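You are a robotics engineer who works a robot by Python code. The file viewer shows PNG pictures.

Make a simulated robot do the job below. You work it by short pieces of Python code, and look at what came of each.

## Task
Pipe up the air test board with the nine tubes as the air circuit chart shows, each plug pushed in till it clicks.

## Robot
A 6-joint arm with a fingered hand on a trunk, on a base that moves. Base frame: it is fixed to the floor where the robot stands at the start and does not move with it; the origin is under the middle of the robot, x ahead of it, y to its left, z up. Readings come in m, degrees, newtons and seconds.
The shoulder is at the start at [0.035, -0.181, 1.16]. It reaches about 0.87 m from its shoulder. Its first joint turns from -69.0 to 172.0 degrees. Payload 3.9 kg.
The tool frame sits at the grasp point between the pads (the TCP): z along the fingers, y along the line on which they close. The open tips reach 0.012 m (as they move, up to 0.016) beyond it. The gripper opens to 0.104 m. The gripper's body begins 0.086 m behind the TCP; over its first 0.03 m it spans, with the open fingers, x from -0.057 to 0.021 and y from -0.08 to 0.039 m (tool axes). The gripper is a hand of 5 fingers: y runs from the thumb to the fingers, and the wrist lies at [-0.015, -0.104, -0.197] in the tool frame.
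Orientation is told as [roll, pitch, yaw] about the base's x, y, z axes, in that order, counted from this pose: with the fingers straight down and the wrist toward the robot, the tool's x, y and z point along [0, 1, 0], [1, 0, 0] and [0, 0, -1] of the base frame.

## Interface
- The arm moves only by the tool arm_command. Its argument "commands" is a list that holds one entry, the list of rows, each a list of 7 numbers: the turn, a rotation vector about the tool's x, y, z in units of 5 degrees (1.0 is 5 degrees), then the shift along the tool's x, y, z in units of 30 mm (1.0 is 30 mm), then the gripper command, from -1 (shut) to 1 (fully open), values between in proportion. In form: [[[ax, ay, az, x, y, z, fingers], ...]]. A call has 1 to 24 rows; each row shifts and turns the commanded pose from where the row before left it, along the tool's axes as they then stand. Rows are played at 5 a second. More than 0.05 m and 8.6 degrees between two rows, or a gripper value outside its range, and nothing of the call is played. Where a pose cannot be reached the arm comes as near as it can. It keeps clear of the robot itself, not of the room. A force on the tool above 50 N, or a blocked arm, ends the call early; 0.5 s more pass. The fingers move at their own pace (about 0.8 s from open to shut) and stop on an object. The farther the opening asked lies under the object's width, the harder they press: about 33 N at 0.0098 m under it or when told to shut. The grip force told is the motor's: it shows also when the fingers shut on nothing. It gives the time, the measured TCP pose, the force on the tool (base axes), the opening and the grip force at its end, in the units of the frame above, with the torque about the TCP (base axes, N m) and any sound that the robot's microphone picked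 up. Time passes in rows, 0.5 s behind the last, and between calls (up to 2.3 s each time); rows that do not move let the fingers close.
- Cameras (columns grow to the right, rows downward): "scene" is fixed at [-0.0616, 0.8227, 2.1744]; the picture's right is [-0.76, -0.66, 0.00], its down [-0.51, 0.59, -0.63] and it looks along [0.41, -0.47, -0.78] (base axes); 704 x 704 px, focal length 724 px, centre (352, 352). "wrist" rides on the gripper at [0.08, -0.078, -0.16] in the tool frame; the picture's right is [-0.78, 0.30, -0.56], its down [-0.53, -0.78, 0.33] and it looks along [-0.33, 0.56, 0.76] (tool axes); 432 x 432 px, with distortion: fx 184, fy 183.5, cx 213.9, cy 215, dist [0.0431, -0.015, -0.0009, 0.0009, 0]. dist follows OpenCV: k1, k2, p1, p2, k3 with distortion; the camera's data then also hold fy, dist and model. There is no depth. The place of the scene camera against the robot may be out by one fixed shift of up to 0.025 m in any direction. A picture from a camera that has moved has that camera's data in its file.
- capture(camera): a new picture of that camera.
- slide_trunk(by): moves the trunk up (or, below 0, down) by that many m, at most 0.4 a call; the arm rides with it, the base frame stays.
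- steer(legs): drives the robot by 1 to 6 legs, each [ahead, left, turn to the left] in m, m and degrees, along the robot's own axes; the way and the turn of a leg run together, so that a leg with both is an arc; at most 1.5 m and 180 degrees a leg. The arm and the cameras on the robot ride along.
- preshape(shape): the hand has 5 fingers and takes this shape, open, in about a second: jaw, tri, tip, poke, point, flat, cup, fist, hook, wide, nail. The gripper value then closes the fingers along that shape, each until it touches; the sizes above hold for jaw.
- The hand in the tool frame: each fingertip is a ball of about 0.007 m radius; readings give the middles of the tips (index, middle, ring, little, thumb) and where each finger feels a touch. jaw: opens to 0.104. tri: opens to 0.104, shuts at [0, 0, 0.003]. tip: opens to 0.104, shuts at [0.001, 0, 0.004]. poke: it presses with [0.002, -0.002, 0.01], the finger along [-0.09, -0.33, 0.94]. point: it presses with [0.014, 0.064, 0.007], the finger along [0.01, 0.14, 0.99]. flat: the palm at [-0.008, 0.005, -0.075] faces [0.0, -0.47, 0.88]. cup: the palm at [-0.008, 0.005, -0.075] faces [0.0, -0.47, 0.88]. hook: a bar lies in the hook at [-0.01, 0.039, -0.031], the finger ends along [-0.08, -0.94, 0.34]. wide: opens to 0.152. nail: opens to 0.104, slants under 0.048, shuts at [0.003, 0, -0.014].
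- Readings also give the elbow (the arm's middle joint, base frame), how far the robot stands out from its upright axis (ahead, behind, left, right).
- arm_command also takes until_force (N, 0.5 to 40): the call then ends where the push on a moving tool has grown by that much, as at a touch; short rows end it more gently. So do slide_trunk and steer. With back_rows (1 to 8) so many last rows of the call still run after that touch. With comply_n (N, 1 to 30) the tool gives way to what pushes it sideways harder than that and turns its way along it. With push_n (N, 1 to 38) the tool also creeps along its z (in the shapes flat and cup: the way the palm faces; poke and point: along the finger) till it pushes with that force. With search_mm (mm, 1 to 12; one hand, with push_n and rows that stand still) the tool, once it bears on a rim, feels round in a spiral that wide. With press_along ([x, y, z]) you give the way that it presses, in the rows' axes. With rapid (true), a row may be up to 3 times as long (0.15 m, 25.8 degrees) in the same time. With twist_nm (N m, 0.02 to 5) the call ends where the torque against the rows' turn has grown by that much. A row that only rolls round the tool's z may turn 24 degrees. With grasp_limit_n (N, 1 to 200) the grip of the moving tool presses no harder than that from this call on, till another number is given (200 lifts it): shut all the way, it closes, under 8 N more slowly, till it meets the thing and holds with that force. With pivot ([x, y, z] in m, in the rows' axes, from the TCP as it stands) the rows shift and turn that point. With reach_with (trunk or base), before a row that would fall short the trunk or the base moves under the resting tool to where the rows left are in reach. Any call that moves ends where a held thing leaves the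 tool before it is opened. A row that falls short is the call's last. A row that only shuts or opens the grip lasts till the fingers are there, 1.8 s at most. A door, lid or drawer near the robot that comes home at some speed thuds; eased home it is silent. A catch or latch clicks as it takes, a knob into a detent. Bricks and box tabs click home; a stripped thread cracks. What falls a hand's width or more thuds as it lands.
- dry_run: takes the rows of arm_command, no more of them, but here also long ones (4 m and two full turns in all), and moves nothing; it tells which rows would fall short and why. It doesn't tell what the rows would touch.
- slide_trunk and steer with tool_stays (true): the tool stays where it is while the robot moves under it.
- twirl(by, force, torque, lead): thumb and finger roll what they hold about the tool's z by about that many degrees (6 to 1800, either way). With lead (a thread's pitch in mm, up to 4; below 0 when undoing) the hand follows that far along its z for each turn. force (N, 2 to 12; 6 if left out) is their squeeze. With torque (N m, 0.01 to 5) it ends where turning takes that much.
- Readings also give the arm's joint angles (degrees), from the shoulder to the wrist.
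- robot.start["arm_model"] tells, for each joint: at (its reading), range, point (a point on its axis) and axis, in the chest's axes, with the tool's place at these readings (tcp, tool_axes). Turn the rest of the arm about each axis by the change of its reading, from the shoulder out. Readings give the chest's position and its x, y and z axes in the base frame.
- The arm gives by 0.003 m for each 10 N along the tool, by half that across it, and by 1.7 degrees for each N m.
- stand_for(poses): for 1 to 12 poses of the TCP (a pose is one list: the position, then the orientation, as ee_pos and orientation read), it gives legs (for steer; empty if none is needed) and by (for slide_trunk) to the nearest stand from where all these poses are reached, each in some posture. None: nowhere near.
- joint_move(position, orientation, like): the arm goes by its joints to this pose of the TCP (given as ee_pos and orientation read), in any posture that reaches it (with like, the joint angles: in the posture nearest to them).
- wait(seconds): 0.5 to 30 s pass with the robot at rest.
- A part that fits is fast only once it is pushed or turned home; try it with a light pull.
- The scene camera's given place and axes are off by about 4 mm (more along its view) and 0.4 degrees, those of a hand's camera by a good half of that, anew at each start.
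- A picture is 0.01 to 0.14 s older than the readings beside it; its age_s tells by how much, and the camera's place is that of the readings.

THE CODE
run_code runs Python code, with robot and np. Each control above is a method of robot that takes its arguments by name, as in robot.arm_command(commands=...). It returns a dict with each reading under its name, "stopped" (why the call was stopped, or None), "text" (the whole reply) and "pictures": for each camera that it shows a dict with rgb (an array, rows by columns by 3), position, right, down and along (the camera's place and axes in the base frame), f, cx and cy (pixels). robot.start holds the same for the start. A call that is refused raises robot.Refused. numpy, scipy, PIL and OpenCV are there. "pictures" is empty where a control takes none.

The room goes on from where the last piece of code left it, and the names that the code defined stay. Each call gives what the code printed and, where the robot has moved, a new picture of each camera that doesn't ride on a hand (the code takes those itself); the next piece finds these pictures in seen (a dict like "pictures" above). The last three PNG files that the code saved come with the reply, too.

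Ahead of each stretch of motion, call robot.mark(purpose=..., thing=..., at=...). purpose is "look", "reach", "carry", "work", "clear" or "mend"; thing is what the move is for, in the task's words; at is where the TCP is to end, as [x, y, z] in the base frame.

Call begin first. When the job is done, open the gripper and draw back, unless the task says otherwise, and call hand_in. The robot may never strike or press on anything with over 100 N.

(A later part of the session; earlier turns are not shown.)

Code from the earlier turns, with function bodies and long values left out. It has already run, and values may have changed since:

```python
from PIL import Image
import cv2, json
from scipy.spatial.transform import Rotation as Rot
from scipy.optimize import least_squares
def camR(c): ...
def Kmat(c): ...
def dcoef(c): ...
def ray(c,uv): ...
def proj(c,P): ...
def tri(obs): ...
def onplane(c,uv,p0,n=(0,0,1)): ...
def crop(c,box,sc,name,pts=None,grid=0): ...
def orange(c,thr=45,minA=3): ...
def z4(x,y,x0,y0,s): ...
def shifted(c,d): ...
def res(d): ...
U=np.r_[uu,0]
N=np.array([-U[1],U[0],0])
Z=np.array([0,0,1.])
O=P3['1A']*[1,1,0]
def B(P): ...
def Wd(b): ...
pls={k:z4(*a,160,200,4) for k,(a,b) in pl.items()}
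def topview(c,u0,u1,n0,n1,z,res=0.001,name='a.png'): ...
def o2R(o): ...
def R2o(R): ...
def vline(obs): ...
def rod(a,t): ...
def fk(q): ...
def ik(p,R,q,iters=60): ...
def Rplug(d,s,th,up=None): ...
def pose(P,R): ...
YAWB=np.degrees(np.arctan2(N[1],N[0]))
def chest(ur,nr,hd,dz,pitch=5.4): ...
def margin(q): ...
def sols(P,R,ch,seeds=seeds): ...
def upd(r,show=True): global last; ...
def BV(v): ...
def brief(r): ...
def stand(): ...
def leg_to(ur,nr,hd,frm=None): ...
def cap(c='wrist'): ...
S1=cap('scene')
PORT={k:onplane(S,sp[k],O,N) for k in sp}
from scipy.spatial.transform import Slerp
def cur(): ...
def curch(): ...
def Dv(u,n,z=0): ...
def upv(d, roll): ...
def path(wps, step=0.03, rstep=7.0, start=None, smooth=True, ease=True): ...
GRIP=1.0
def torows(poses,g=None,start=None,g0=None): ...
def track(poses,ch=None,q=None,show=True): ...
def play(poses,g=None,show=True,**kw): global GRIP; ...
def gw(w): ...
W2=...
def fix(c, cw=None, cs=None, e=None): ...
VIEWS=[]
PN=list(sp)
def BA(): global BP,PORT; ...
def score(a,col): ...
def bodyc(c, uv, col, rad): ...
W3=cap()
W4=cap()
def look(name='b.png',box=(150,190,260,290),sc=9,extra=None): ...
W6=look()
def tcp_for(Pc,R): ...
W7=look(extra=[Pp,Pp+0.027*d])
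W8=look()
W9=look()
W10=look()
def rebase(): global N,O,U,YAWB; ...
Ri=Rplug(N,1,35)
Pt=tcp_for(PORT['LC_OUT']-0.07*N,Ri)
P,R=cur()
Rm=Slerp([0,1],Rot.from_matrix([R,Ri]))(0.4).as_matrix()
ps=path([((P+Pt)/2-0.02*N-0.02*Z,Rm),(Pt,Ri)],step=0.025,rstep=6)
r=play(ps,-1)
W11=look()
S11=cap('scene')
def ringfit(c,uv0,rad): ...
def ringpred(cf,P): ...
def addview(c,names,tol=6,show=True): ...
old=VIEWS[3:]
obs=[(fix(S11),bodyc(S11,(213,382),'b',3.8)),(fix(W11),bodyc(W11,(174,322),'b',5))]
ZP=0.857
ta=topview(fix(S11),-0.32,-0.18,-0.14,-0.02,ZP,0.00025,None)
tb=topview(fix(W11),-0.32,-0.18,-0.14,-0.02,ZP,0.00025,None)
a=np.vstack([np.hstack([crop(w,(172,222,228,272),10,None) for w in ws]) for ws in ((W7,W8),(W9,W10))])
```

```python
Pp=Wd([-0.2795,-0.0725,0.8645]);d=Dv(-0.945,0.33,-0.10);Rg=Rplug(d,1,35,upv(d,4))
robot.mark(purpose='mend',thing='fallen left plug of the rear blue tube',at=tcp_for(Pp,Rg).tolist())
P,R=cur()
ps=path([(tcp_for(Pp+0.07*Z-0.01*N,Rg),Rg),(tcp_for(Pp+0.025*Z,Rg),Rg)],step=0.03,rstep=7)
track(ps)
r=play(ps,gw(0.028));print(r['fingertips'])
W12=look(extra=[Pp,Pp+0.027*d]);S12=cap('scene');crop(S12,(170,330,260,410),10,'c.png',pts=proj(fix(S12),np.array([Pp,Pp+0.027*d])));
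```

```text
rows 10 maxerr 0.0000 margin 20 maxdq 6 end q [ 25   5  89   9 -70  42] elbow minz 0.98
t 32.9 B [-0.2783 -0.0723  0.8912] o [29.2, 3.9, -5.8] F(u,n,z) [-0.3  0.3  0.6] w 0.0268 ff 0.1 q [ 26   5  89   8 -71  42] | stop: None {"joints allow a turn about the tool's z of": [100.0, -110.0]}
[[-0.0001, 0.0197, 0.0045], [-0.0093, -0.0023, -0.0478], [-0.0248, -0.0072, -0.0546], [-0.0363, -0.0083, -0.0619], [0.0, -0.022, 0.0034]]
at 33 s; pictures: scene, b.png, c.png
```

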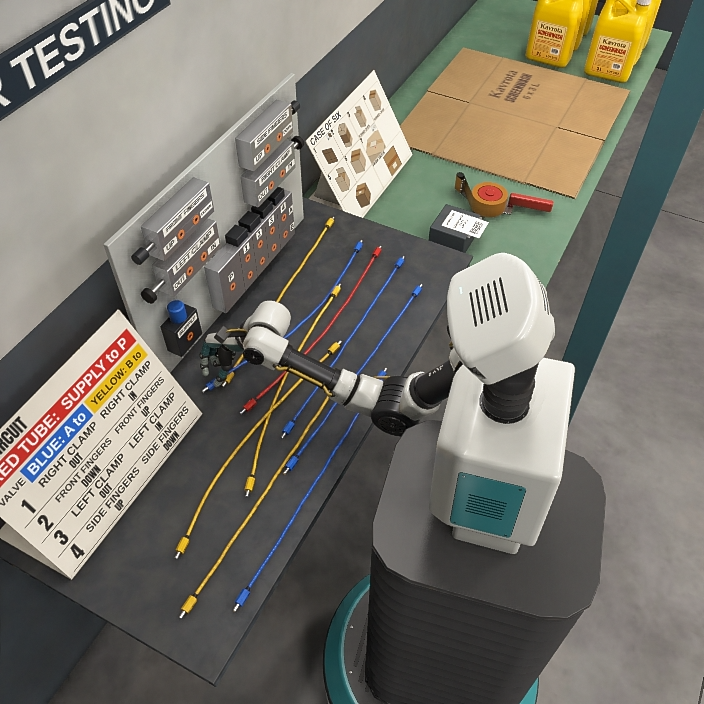

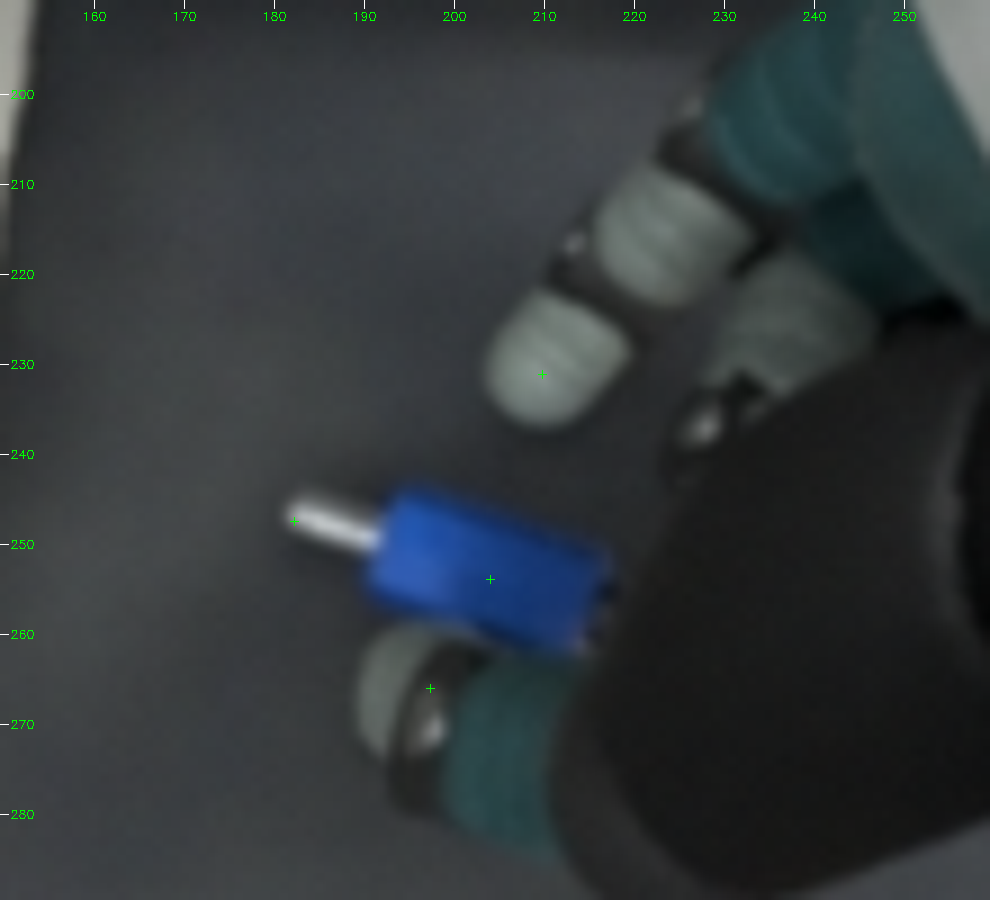

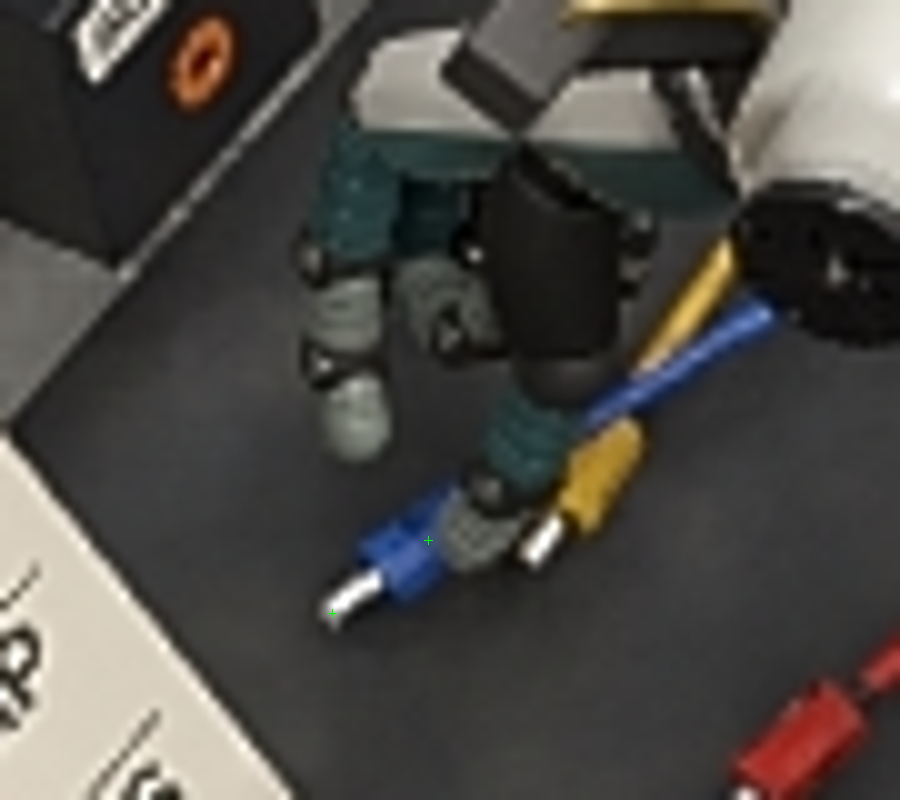

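```python
Pc=Pp-0.001*d
ps=path([(tcp_for(Pc-0.010*Z,Rg),Rg)],step=0.006,ease=False,smooth=False)
r=play(ps,GRIP,until_force=2.0);print(r['fingertips'])
Wa=cap()
P,R=cur()
r=play([(P,R)]*2,-1,grasp_limit_n=6);print(r['fingertips'])
Wb=cap()
P,R=cur()
r=play([(P+h*Z,R) for h in (0.006,0.015)],-1);print(r['fingertips'])
Wc=cap()
def strip(ws,name='b.png',box=(168,218,232,276),sc=8,gain=1.4,cols=2):
    ims=[np.clip(crop(w,box,sc,None)*gain,0,255).astype(np.uint8) for w in ws]
    while len(ims)%cols: ims.append(ims[0]*0)
    Image.fromarray(np.vstack([np.hstack(ims[i:i+cols]) for i in range(0,len(ims),cols)])).save(name)
strip([Wa,Wb,Wc])
```

```text
t 34.9 B [-0.2759 -0.0712  0.864 ] o [29.2, 3.7, -5.9] F(u,n,z) [-0.  -0.5  1.8] w 0.0251 ff 0.1 q [ 24   5  85   8 -66  41] | stop: stopped in row 6: the force on the tool changed by as much as was asked; the commanded pose now lies on the row's line, as far along as the tool got {'touch': [[-0.0056, 0.0211, 0.0106], None, None, None, None], "joints allow a turn about the tool's z of": [100.0, -100.0], 'stopped in row 6': "the force on the tool changed by as much as was asked; the commanded pose now lies on the row's line, as far along as the tool got"}
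[[-0.0001, 0.0197, 0.0045], [-0.0093, -0.0023, -0.0478], [-0.0248, -0.0072, -0.0546], [-0.0363, -0.0083, -0.0619], [0.0, -0.022, 0.0034]]
t 36.4 B [-0.2759 -0.0726  0.8624] o [29.2, 4.0, -6.0] F(u,n,z) [ 0.   0.  -0.4] w 0.0058 ff 3.0 q [ 24   5  85   8 -66  41] | stop: None {'mean force': [0.05, 0.36, 1.18], 'touch': [[0.0015, 0.01, -0.0142], None, None, None, [0.0019, -0.0067, -0.0076]], "joints allow a turn about the tool's z of": [100.0, -100.0]}
[[0.0015, 0.0058, 0.0028], [-0.0089, -0.0033, -0.0511], [-0.024, -0.0054, -0.06], [-0.0363, -0.0067, -0.0662], [-0.0001, -0.0074, 0.0021]]
t 37.2 B [-0.2752 -0.0725  0.8778] o [29.2, 4.0, -6.0] F(u,n,z) [0.9 0.4 0.5] w 0.0058 ff 3.1 q [ 25   5  87   8 -68  41] | stop: None {'touch': [[0.0017, 0.0099, -0.0147], None, None, None, [0.001, -0.005, -0.0084]], "joints allow a turn about the tool's z of": [100.0, -100.0]}
[[0.0015, 0.0058, 0.0028], [-0.0089, -0.0025, -0.0527], [-0.024, -0.0054, -0.06], [-0.0363, -0.0067, -0.0662], [-0.0001, -0.0074, 0.0021]]
at 37 s; pictures: scene, b.png
```

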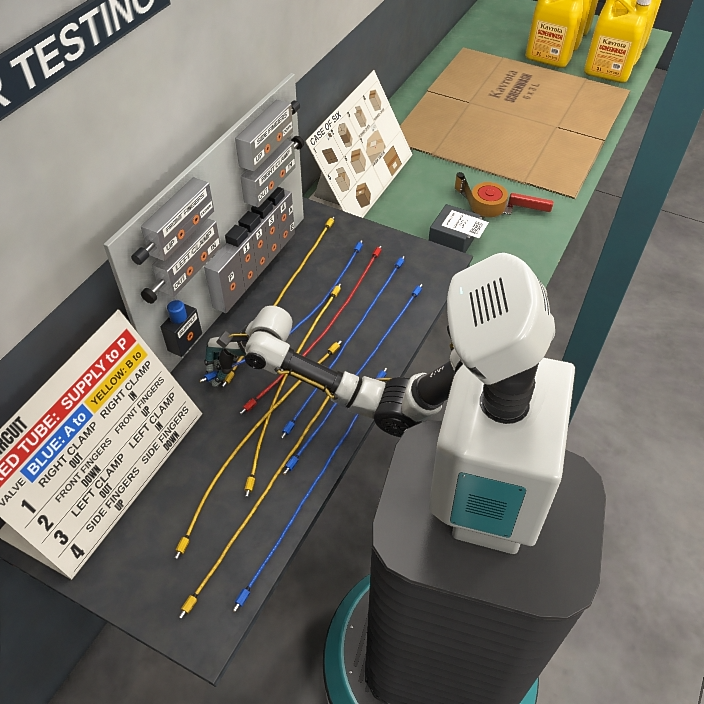

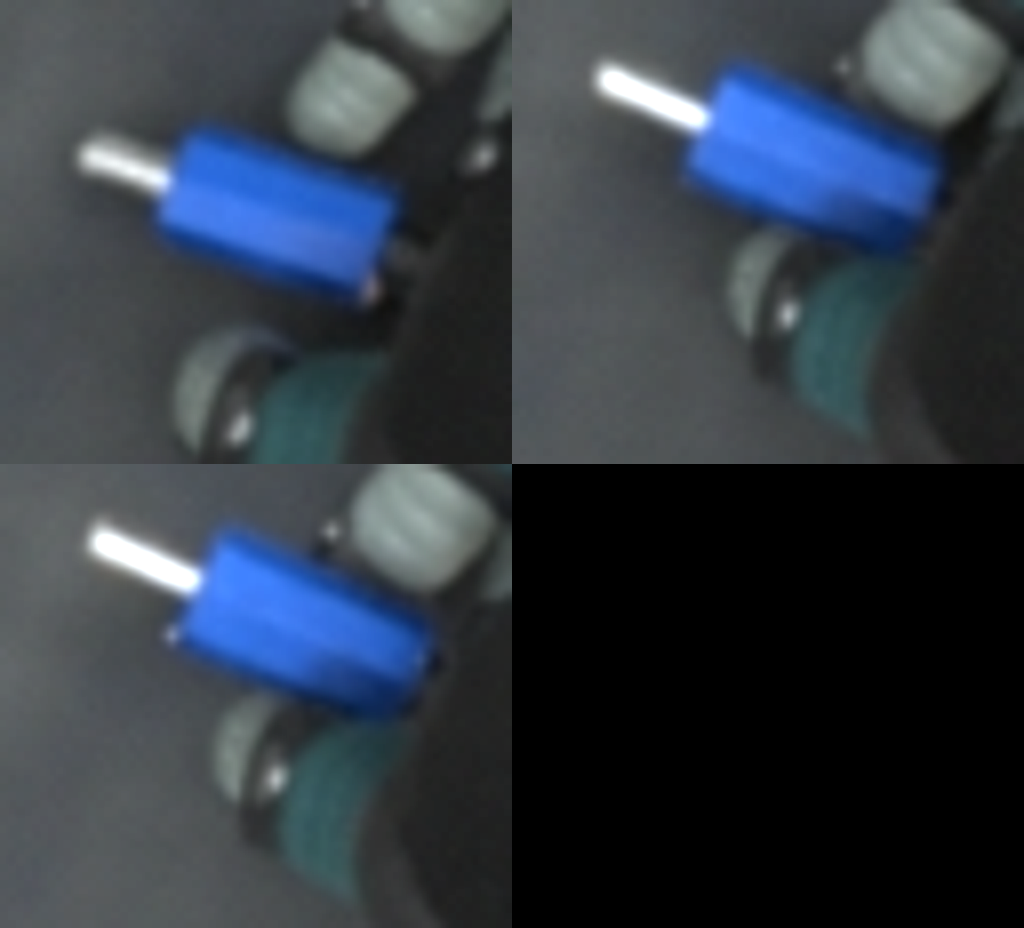

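```python
P,R=cur()
r=play([(P,R)]*3,-1,grasp_limit_n=200);print(r['fingertips'])
Wa=cap()
r=upd(robot.wait(seconds=1.5));print(r['fingertips'])
Wb=cap()
strip([Wc,Wa,Wb],box=(168,205,240,276),sc=7)
Sa=cap('scene');crop(Sa,(170,320,260,400),10,'c.png');
```

```text
t 38.2 B [-0.2753 -0.0725  0.8776] o [29.2, 4.0, -6.0] F(u,n,z) [-0.6 -0.4  0. ] w 0.0038 ff 14.3 q [ 25   5  87   8 -68  41] | stop: None {'mean force': [-0.03, 0.2, -0.1], 'touch': [[0.0021, 0.0115, -0.0191], None, None, None, [0.0012, -0.0075, -0.0201]], "joints allow a turn about the tool's z of": [100.0, -100.0]}
[[0.0016, 0.0044, 0.0029], [-0.0079, -0.0019, -0.0577], [-0.0252, -0.005, -0.0652], [-0.0374, -0.0049, -0.0695], [0.0004, -0.0052, 0.0008]]
t 39.7 B [-0.2753 -0.0725  0.8775] o [29.2, 4.0, -6.0] F(u,n,z) [-0.4 -0.5 -0.3] w 0.0007 ff 15.0 q [ 25   5  87   8 -68  41] | stop: None {'mean force': [-0.18, 0.16, -0.12], 'touch': [[0.0029, 0.0075, -0.021], None, None, None, [-0.0013, -0.006, -0.0234]]}
[[0.0024, 0.003, 0.0034], [-0.0079, -0.0019, -0.0577], [-0.0251, -0.0044, -0.0653], [-0.0374, -0.0049, -0.0695], [-0.005, -0.0032, 0.0013]]
at 40 s; pictures: scene, b.png, c.png
```

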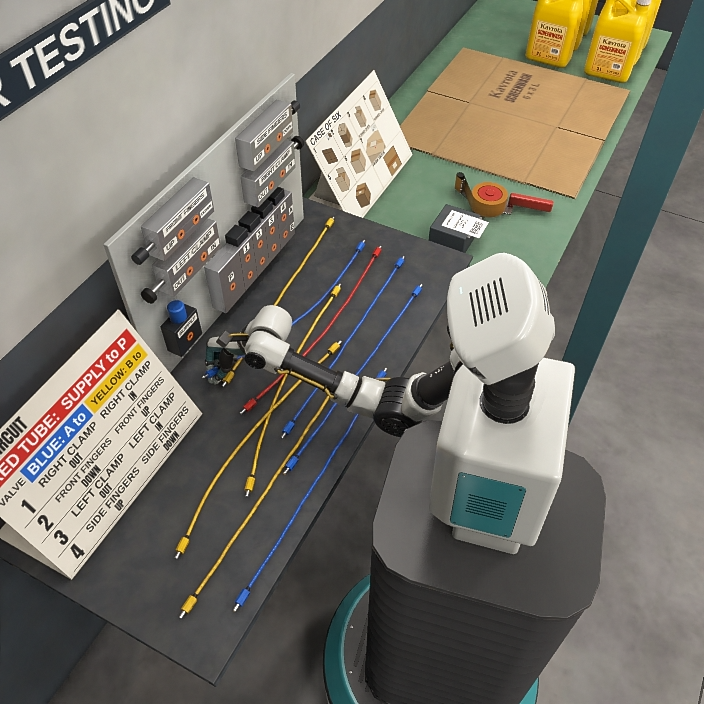

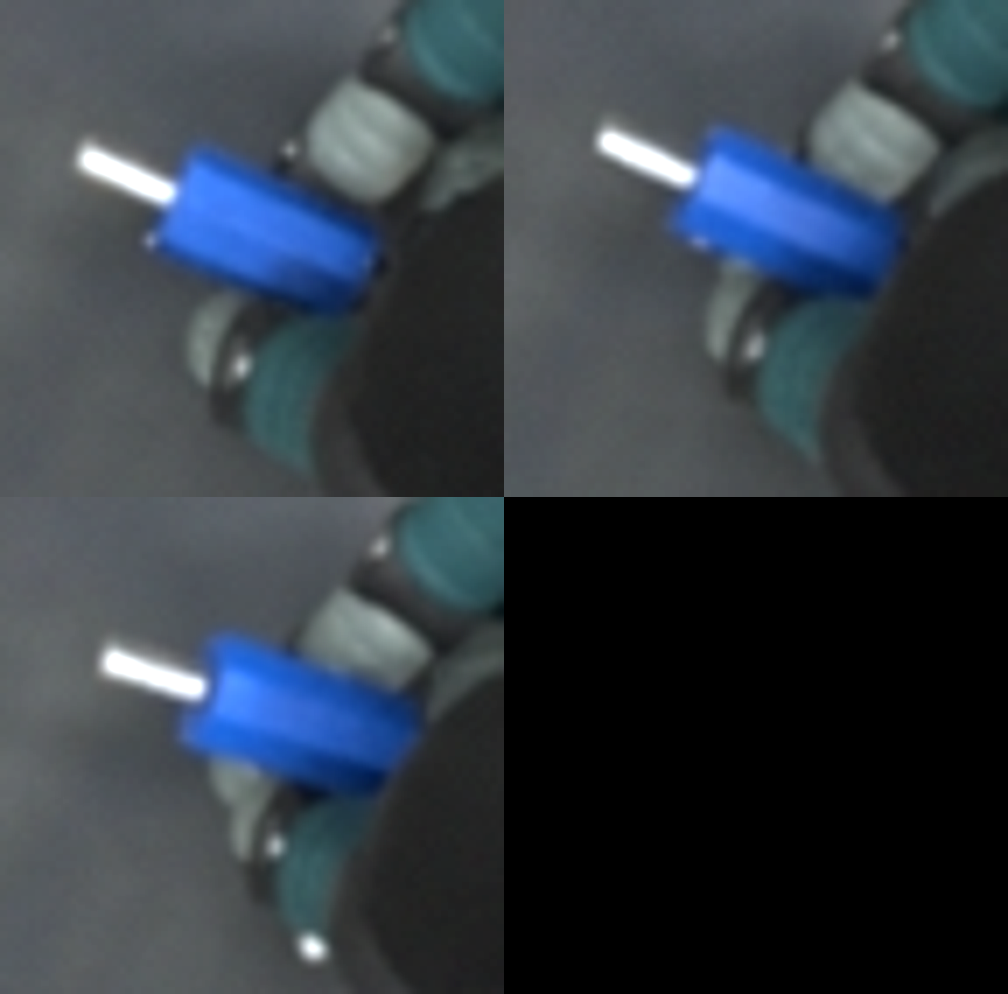

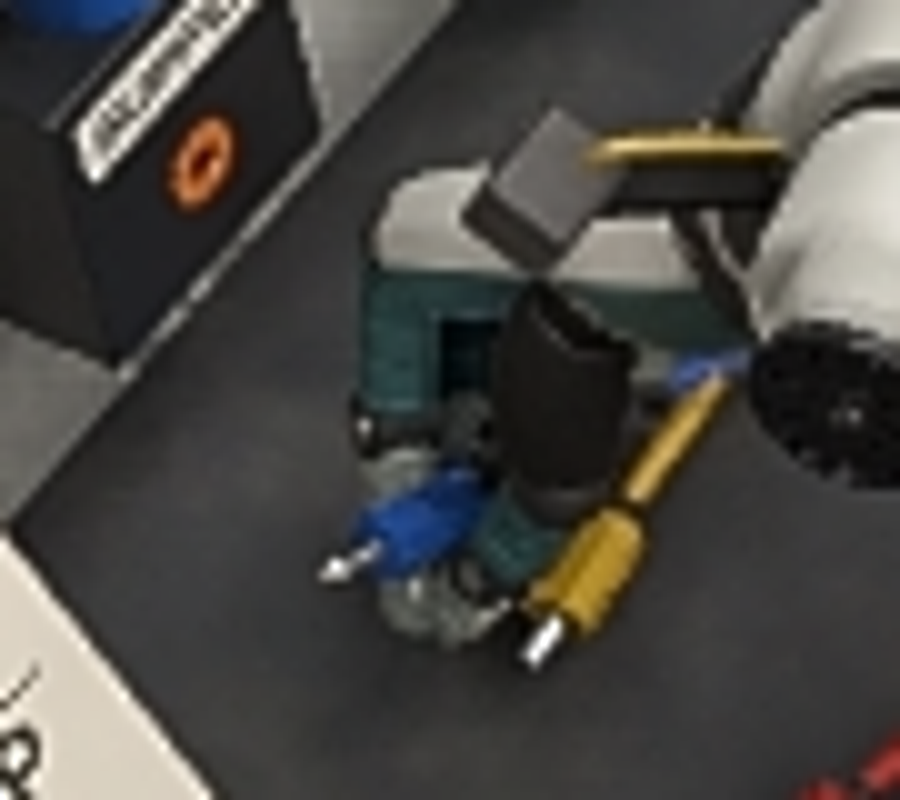

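```python
P,R=cur()
d=Dv(-1,0.10);Rg=Rplug(d,1,35,upv(d,2))
Pp=Wd([-0.268,-0.128,0.8595])
robot.mark(purpose='mend',thing='left plug of the rear blue tube',at=tcp_for(Pp,Rg).tolist())
ps=path([(P+0.012*Z-0.02*N,R),(tcp_for(Pp+0.02*Z,Rg),Rg),(tcp_for(Pp+0.003*Z,Rg),Rg)],step=0.015)
r=play(ps,-1);print(r['fingertips'])
Wa=cap()
P,R=cur()
r=play([(P,R)]*3,[gw(0.010),gw(0.018),gw(0.028)]);print(r['fingertips'])
Wb=cap()
strip([Wa,Wb],box=(168,205,240,276),sc=7)
Sa=cap('scene');crop(Sa,(180,340,270,420),10,'c.png');
```

```text
t 41.5 B [-0.2661 -0.1279  0.8658] o [35.2, 2.2, 8.1] F(u,n,z) [0.  0.6 0.2] w 0.0005 ff 14.4 q [ 14  15  98  31 -66  31] | stop: None {'touch': [[0.0026, 0.0077, -0.0209], None, None, None, [-0.001, -0.0061, -0.0228]], "joints allow a turn about the tool's z of": [100.0, -100.0]}
[[0.002, 0.0026, 0.0027], [-0.0083, -0.0026, -0.0588], [-0.0251, -0.0044, -0.0653], [-0.0374, -0.0049, -0.0695], [-0.005, -0.0032, 0.0013]]
t 43.2 B [-0.2658 -0.1279  0.866 ] o [35.2, 2.2, 8.1] F(u,n,z) [-0.5  0.1  0.2] w 0.0264 ff 0.1 q [ 14  15  98  31 -66  31] | stop: None {'mean force': [-0.27, -0.02, -0.09], "joints allow a turn about the tool's z of": [100.0, -100.0]}
[[0.0005, 0.0198, 0.0049], [-0.0076, -0.0038, -0.0474], [-0.0248, -0.0071, -0.0561], [-0.0359, -0.0091, -0.0623], [-0.0004, -0.0221, 0.0032]]
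at 43 s; pictures: scene, b.png, c.png
```

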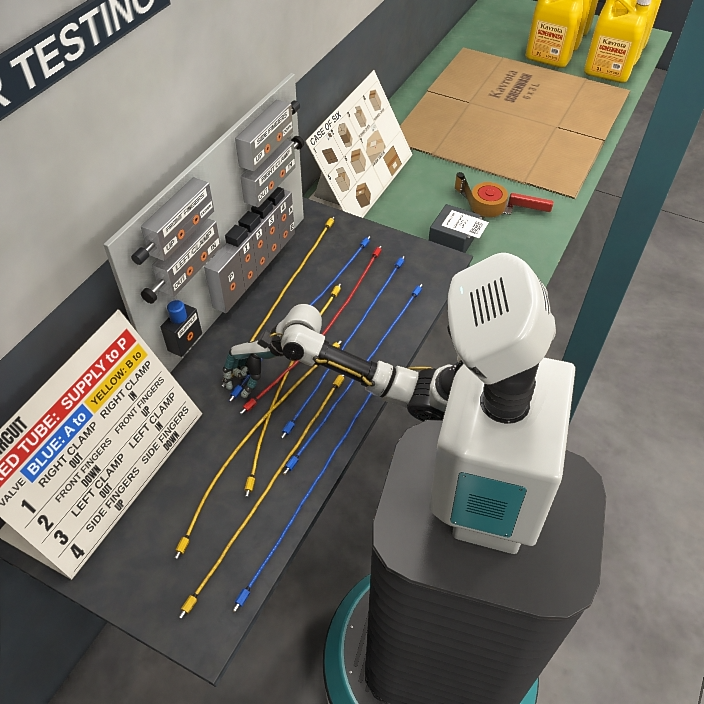

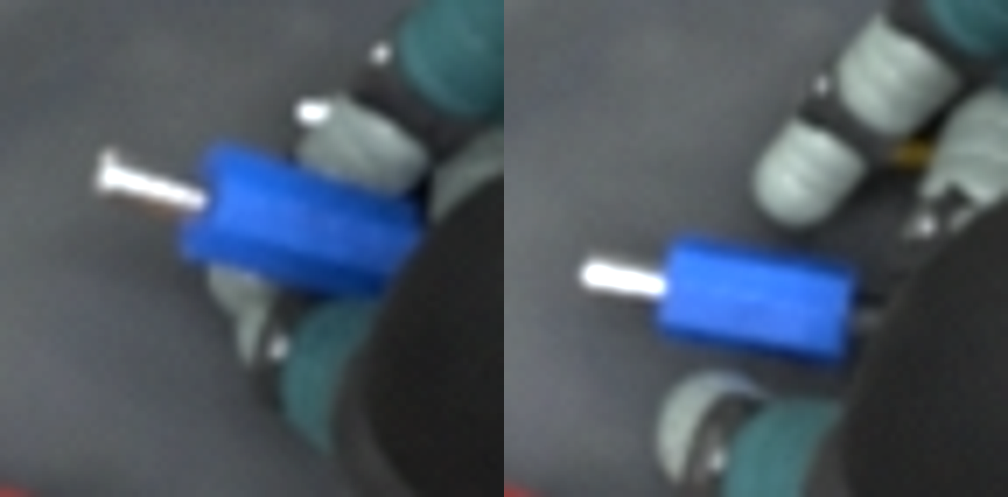

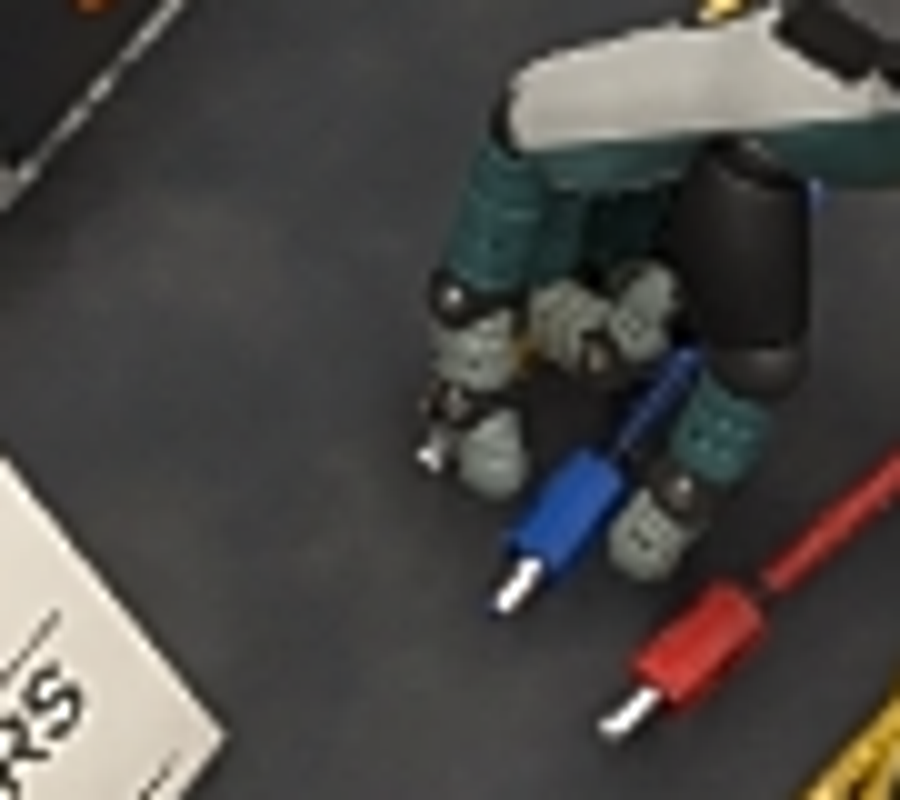

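```python
PL=dict(L=0.0295,r=0.0073,stem=0.0125)
def frame(d):
    d=d/np.linalg.norm(d);a=np.cross(d,Z if abs(d[2])<.9 else U);a/=np.linalg.norm(a);return d,a,np.cross(d,a)
_t=np.linspace(0,2*np.pi,13)[:-1]
def hull(cf,Pc,d,a0,a1,r):
    d,a,b=frame(d);ring=r*(np.cos(_t)[:,None]*a+np.sin(_t)[:,None]*b)
    uv=proj(cf,np.r_[Pc+a0*d+ring,Pc+a1*d+ring])
    return uv[cv2.convexHull(uv.astype(np.float32),returnPoints=False)[:,0]]
def sdist(H,px):
    e=np.roll(H,-1,0)-H;n=np.c_[e[:,1],-e[:,0]];n/=np.linalg.norm(n,axis=1)[:,None]+1e-12
    if ((H.mean(0)-H[0])@n[0])>0: n=-n
    return (px@n.T-(H*n).sum(1)).max(1)
def alpha(c,col,x0,y0,x1,y1):
    p=c['rgb'][y0:y1,x0:x1].astype(np.float32);s=score(p,col).astype(np.float32)
    s=s-np.median(s[s<np.percentile(s,50)+1e-6]);top=np.percentile(s,97)
    ref=np.maximum(cv2.dilate(s,np.ones((5,5),np.uint8)),0.5*top)
    return np.clip(s/ref,0,1),p
def fitplug(views,Pc,d,col,prior=None,free='all',show=None,sig=(0.004,0.004,0.004,0.15,0.15),occl=True):
    # views: raw pictures. params: du,dn,dz,yaw,pitch about (Pc,d)
    d=d/np.linalg.norm(d);_,a_,b_=frame(d);data=[]
    for c in views:
        cf=fix(c);uv=proj(cf,Pc)[0];k=cf['f']/np.linalg.norm(Pc-cf['position']);R_=int(k*0.036+4)
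        x0,y0=max(int(uv[0])-R_,0),max(int(uv[1])-R_,0);x1,y1=min(int(uv[0])+R_,c['rgb'].shape[1]),min(int(uv[1])+R_,c['rgb'].shape[0])
        al,p=alpha(c,col,x0,y0,x1,y1);yy,xx=np.mgrid[y0:y1,x0:x1]
        g=p.min(2);wh=np.clip((g-np.percentile(g,60)-25)/60,0,1)*(al<0.5)
        data.append((cf,np.c_[xx.ravel(),yy.ravel()].astype(float),al.ravel(),wh.ravel(),k))
    def pose_(x):
        dd=d+x[3]*a_+x[4]*b_;return Pc+x[0]*U+x[1]*N+x[2]*Z,dd/np.linalg.norm(dd)
    x=np.zeros(5)
    for blur in (1.5,0.7,0.55):
        P_,d_=pose_(x);sel=[]
        for cf,px,al,wh,k in data:
            sd=sdist(hull(cf,P_,d_,-PL['L']/2,PL['L']/2,PL['r']),px)
            tb=sdist(hull(cf,P_,d_,-0.07,-PL['L']/2-0.005,0.0045),px)
            sel.append((np.abs(sd)<2+2*blur+(k*0.003 if blur>1 else 0))&(tb>0.5))
        def f(x):
            P_,d_=pose_(x);r=[]
            for (cf,px,al,wh,k),s_ in zip(data,sel):
                m=1/(1+np.exp(np.clip(sdist(hull(cf,P_,d_,-PL['L']/2,PL['L']/2,PL['r']),px[s_])/blur,-30,30)))
                e=(m-al[s_])
                if occl: e=np.where(e>0,np.tanh(e/0.45)*0.45,e)
                r.append(e/0.25)
            out=np.r_[np.concatenate(r),x/np.array(sig)]
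            return out if prior is None else np.r_[out,prior(P_,d_)]
        x=least_squares(f,x,x_scale=[.001,.001,.001,.05,.05],diff_step=None,max_nfev=40).x
    P_,d_=pose_(x)
    if show: showplug(views,P_,d_,show)
    return P_,d_
def showplug(views,P_,d_,name,extra=None,size=500,half=0.04):
    ims=[]
    for c in views:
        cf=fix(c);uv=proj(cf,P_+0.005*d_)[0];k=cf['f']/np.linalg.norm(P_-cf['position']);R_=int(k*half+2)
        box=(int(uv[0])-R_,int(uv[1])-R_,int(uv[0])+R_,int(uv[1])+R_);sc=size/(2*R_)
        a=np.ascontiguousarray(np.clip(cv2.resize(crop(cf,box,sc,None),(size,size))*1.3,0,255).astype(np.uint8))
        T=lambda H:np.round(((H+.5-box[:2])*sc-.5)).astype(np.int32)
        for H in (hull(cf,P_,d_,-PL['L']/2,PL['L']/2,PL['r']),hull(cf,P_,d_,PL['L']/2,PL['L']/2+PL['stem'],0.003)):
            cv2.polylines(a,[T(H)],True,(0,255,0),1)
        if extra is not None:
            for p in T(proj(cf,np.atleast_2d(extra))): cv2.drawMarker(a,tuple(int(v) for v in p),(255,0,255),cv2.MARKER_CROSS,11,1)
        ims.append(a)
    Image.fromarray(np.hstack(ims)).save(name)
def dang(d): b=BV(d);return np.round([np.degrees(np.arctan2(b[1],b[0])),np.degrees(np.arcsin(b[2]))],1)
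P_,d_=fitplug([W2,W3,W4,S1],Wd([-0.2437,-0.085,0.86]),Dv(-1,-0.05),'y',show='a.png');print(B(P_),dang(d_))
P_,d_=fitplug([W2,W4,S1],Wd([-0.2348,-0.0392,0.86]),Dv(-1,0.19),'b',show='b.png');print(B(P_),dang(d_))
P_,d_=fitplug([Wb,Sa],Wd([-0.268,-0.128,0.86]),Dv(-1,0.0),'b',show='c.png');print(B(P_),dang(d_))
```

```text
[-0.2441 -0.0806  0.8515] [-178.4    6.6]
[-0.2344 -0.0357  0.8565] [172.6   9.5]
[-0.2692 -0.1278  0.8581] [-174.3   10.5]
at 43 s; pictures: a.png, b.png, c.png
```

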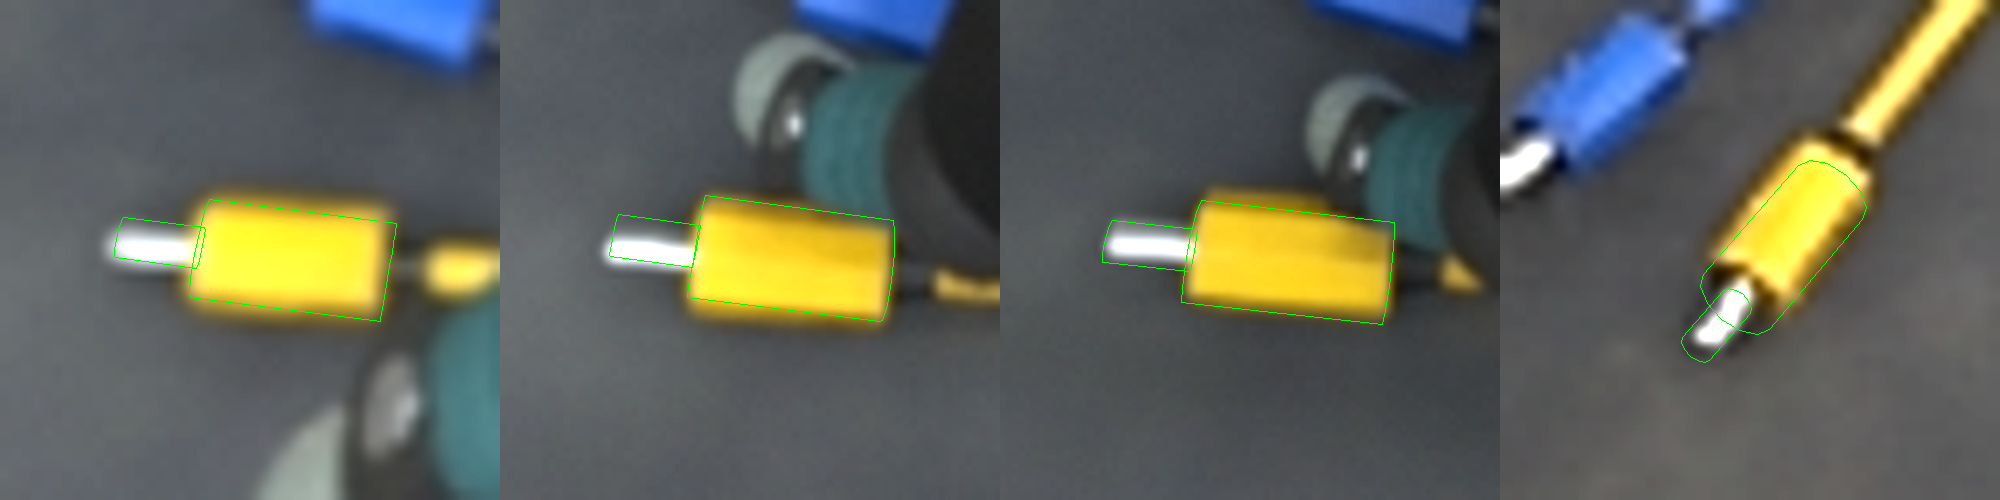

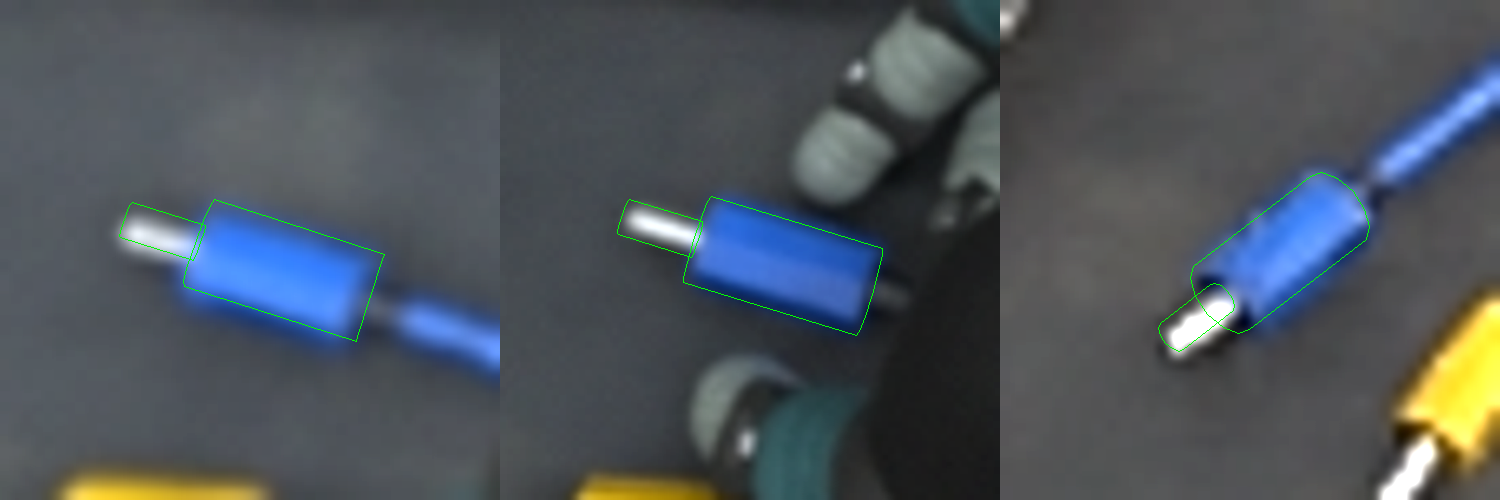

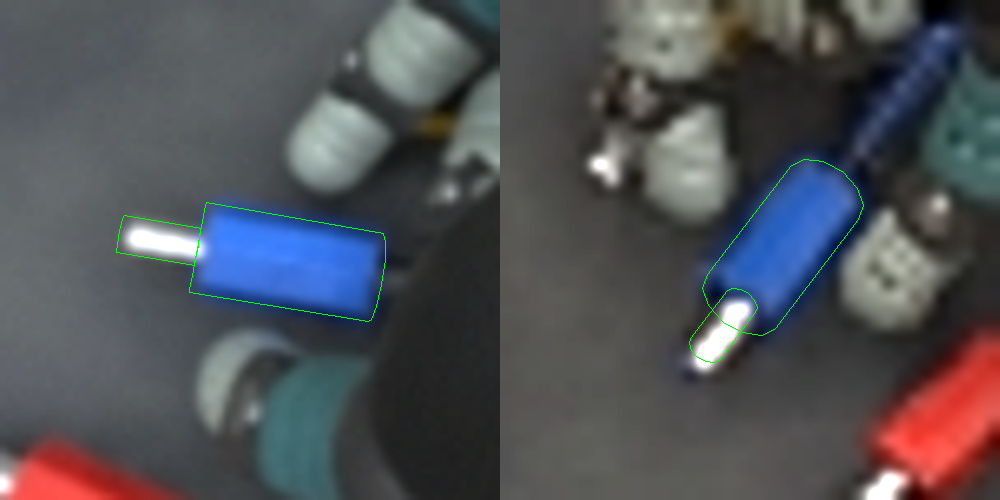

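```python
PL=dict(L=0.028,r=0.0075,stem=0.013)
ZP=0.8575
def fitflat(views,Pc,d,col,show=None,z=None):
    Pc=np.array(Pc,float);Pc[2]=ZP if z is None else z;d=d*[1,1,0]
    return fitplug(views,Pc,d,col,show=show,sig=(0.005,0.005,0.00002,0.3,0.0005))
Pp,d=fitflat([Wb],P_,d_,'b',show='a.png');print(B(Pp),dang(d))
Rg=Rplug(d,1,35,upv(d,2))
Pc=Pp-0.001*d
ps=[(tcp_for(Pc+0.004*Z,Rg),Rg),(tcp_for(Pc+0.003*Z,Rg),Rg),(tcp_for(Pc-0.003*Z,Rg),Rg)]
print(Rot.from_matrix(cur()[1].T@Rg).magnitude()*57.3)
ps=path([ps[1],ps[2]],step=0.004,rstep=4,ease=False,smooth=False)
r=play(ps,GRIP,until_force=2.0);print(r['fingertips'])
Wa=cap()
P,R=cur()
r=play([(P,R)]*2,-1,grasp_limit_n=6);print(r['fingertips'])
Wb=cap()
P,R=cur()
r=play([(P+h*Z,R) for h in (0.005,0.011)],-1);print(r['fingertips'])
Wc=cap()
strip([Wa,Wb,Wc])
```

```text
[-0.2687 -0.1276  0.8575] [-179.    0.]
6.647731720120916
t 44.6 B [-0.2649 -0.1269  0.8623] o [34.9, 1.7, 14.3] F(u,n,z) [-0.2 -0.7  0.4] w 0.0282 ff 0.0 q [ 16  17  95  38 -67  24] | stop: stopped in row 4: the force on the tool changed by as much as was asked; the commanded pose now lies on the row's line, as far along as the tool got {'touch': [[-0.0048, 0.0224, 0.0113], None, None, None, None], "joints allow a turn about the tool's z of": [110.0, -90.0], 'stopped in row 4': "the force on the tool changed by as much as was asked; the commanded pose now lies on the row's line, as far along as the tool got"}
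[[-0.0004, 0.0216, 0.004], [-0.0076, -0.0038, -0.0474], [-0.0248, -0.0071, -0.0561], [-0.0359, -0.0091, -0.0623], [-0.0004, -0.0221, 0.0032]]
t 46.3 B [-0.2651 -0.1269  0.8621] o [35.0, 1.8, 14.3] F(u,n,z) [-0.2  0.1  0.7] w 0.012 ff 6.2 q [ 16  17  95  38 -67  24] | stop: None {'mean force': [0.14, -0.04, 0.26], 'touch': [[-0.0002, 0.0074, 0.005], None, None, None, [-0.0001, -0.0078, 0.0028]], "joints allow a turn about the tool's z of": [110.0, -90.0]}
[[0.0015, 0.012, 0.004], [-0.0081, -0.0032, -0.0531], [-0.0251, -0.0073, -0.0622], [-0.0357, -0.0085, -0.0663], [-0.0003, -0.0133, 0.0021]]
t 47.3 B [-0.2671 -0.1271  0.8729] o [35.0, 1.8, 14.3] F(u,n,z) [-0.3 -0.9  0.2] w 0.012 ff 6.3 q [ 16  17  97  38 -68  25] | stop: None {'touch': [[0.0006, 0.0066, 0.0039], None, None, None, [0.0, -0.0083, 0.003]], "joints allow a turn about the tool's z of": [100.0, -90.0]}
[[0.0015, 0.012, 0.004], [-0.0077, -0.0019, -0.0588], [-0.0249, -0.0043, -0.0664], [-0.037, -0.0065, -0.0696], [-0.0003, -0.0133, 0.0021]]
at 47 s; pictures: scene, a.png, b.png
```

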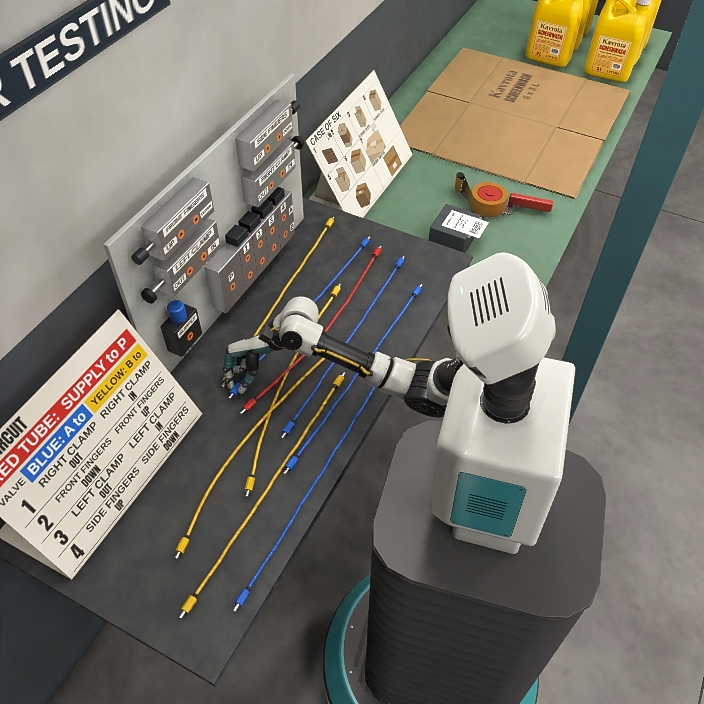

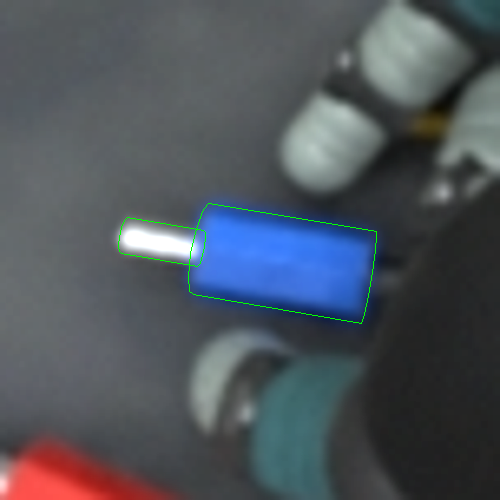

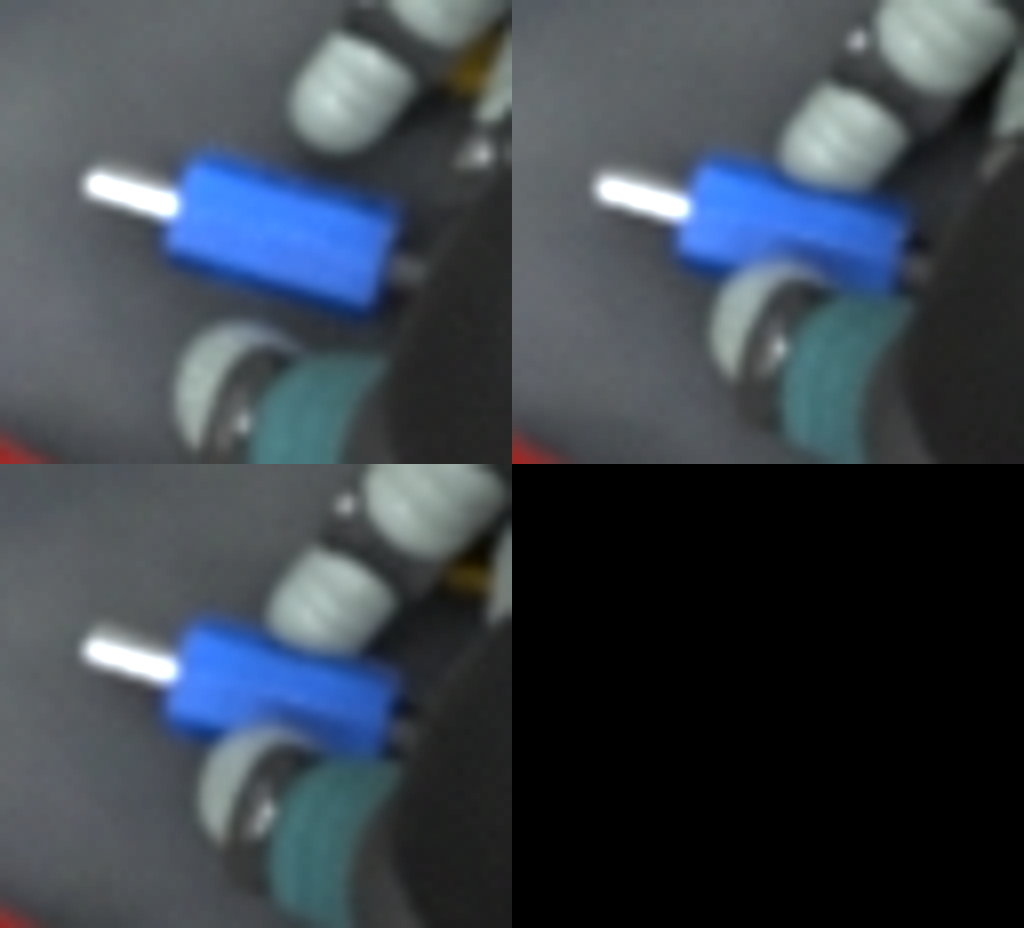

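```python
P,R=cur()
def tch(r): print('   tips',r['fingertips'][0],r['fingertips'][4],'touch',[t for t in r.get('touch',[]) if t])
r=play([(P,R)]*2,-1,grasp_limit_n=14);tch(r);Wa=cap()
r=upd(robot.wait(seconds=1.0));tch(r);Wb=cap()
ws=[Wc,Wa,Wb]
if r['grip_width']>0.008:
    r=play([(P,R)]*2,-1,grasp_limit_n=200);tch(r);ws.append(cap())
    r=upd(robot.wait(seconds=1.0));tch(r);ws.append(cap())
strip(ws,cols=3,sc=7)
```

```text
t 48.0 B [-0.267  -0.127   0.8729] o [35.0, 1.8, 14.3] F(u,n,z) [-0.2 -0.   0. ] w 0.0111 ff 14.5 q [ 16  17  97  38 -68  25] | stop: None {'mean force': [-0.04, 0.0, -0.57], 'touch': [[0.0009, 0.008, 0.004], None, None, None, [0.0017, -0.0069, 0.0033]], "joints allow a turn about the tool's z of": [100.0, -90.0]}
   tips [0.0015, 0.012, 0.004] [0.0017, -0.0129, 0.0024] touch [[0.0009, 0.008, 0.004], [0.0017, -0.0069, 0.0033]]
t 49.0 B [-0.267  -0.1271  0.8728] o [35.0, 1.8, 14.3] F(u,n,z) [ 0.8 -0.2 -1.1] w 0.0114 ff 14.1 q [ 16  17  97  38 -68  25] | stop: None {'mean force': [-0.14, 0.22, 0.01], 'touch': [[0.0008, 0.0071, 0.0038], None, None, None, [0.0012, -0.008, 0.0031]]}
   tips [0.0007, 0.0118, 0.0039] [0.0002, -0.0131, 0.0025] touch [[0.0008, 0.0071, 0.0038], [0.0012, -0.008, 0.0031]]
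t 49.8 B [-0.267  -0.1271  0.8728] o [35.0, 1.8, 14.3] F(u,n,z) [ 0.3  0.7 -0.9] w 0.009 ff 32.6 q [ 16  17  97  38 -68  25] | stop: None {'touch': [[0.0009, 0.0087, 0.0045], None, None, None, [0.0017, -0.0069, 0.0023]], "joints allow a turn about the tool's z of": [100.0, -90.0]}
   tips [0.0007, 0.0118, 0.0039] [0.0012, -0.0109, 0.0025] touch [[0.0009, 0.0087, 0.0045], [0.0017, -0.0069, 0.0023]]
t 50.8 B [-0.267  -0.1271  0.8728] o [35.0, 1.8, 14.3] F(u,n,z) [ 0.2 -0.4  0.1] w 0.009 ff 33.5 q [ 16  17  97  38 -68  25] | stop: None {'mean force': [-0.02, 0.04, -0.32], 'touch': [[0.0013, 0.0081, 0.0036], None, None, None, [0.0008, -0.0063, 0.001]]}
   tips [0.0007, 0.0118, 0.0039] [0.0012, -0.0109, 0.0025] touch [[0.0013, 0.0081, 0.0036], [0.0008, -0.0063, 0.001]]
at 51 s; pictures: scene, b.png
```

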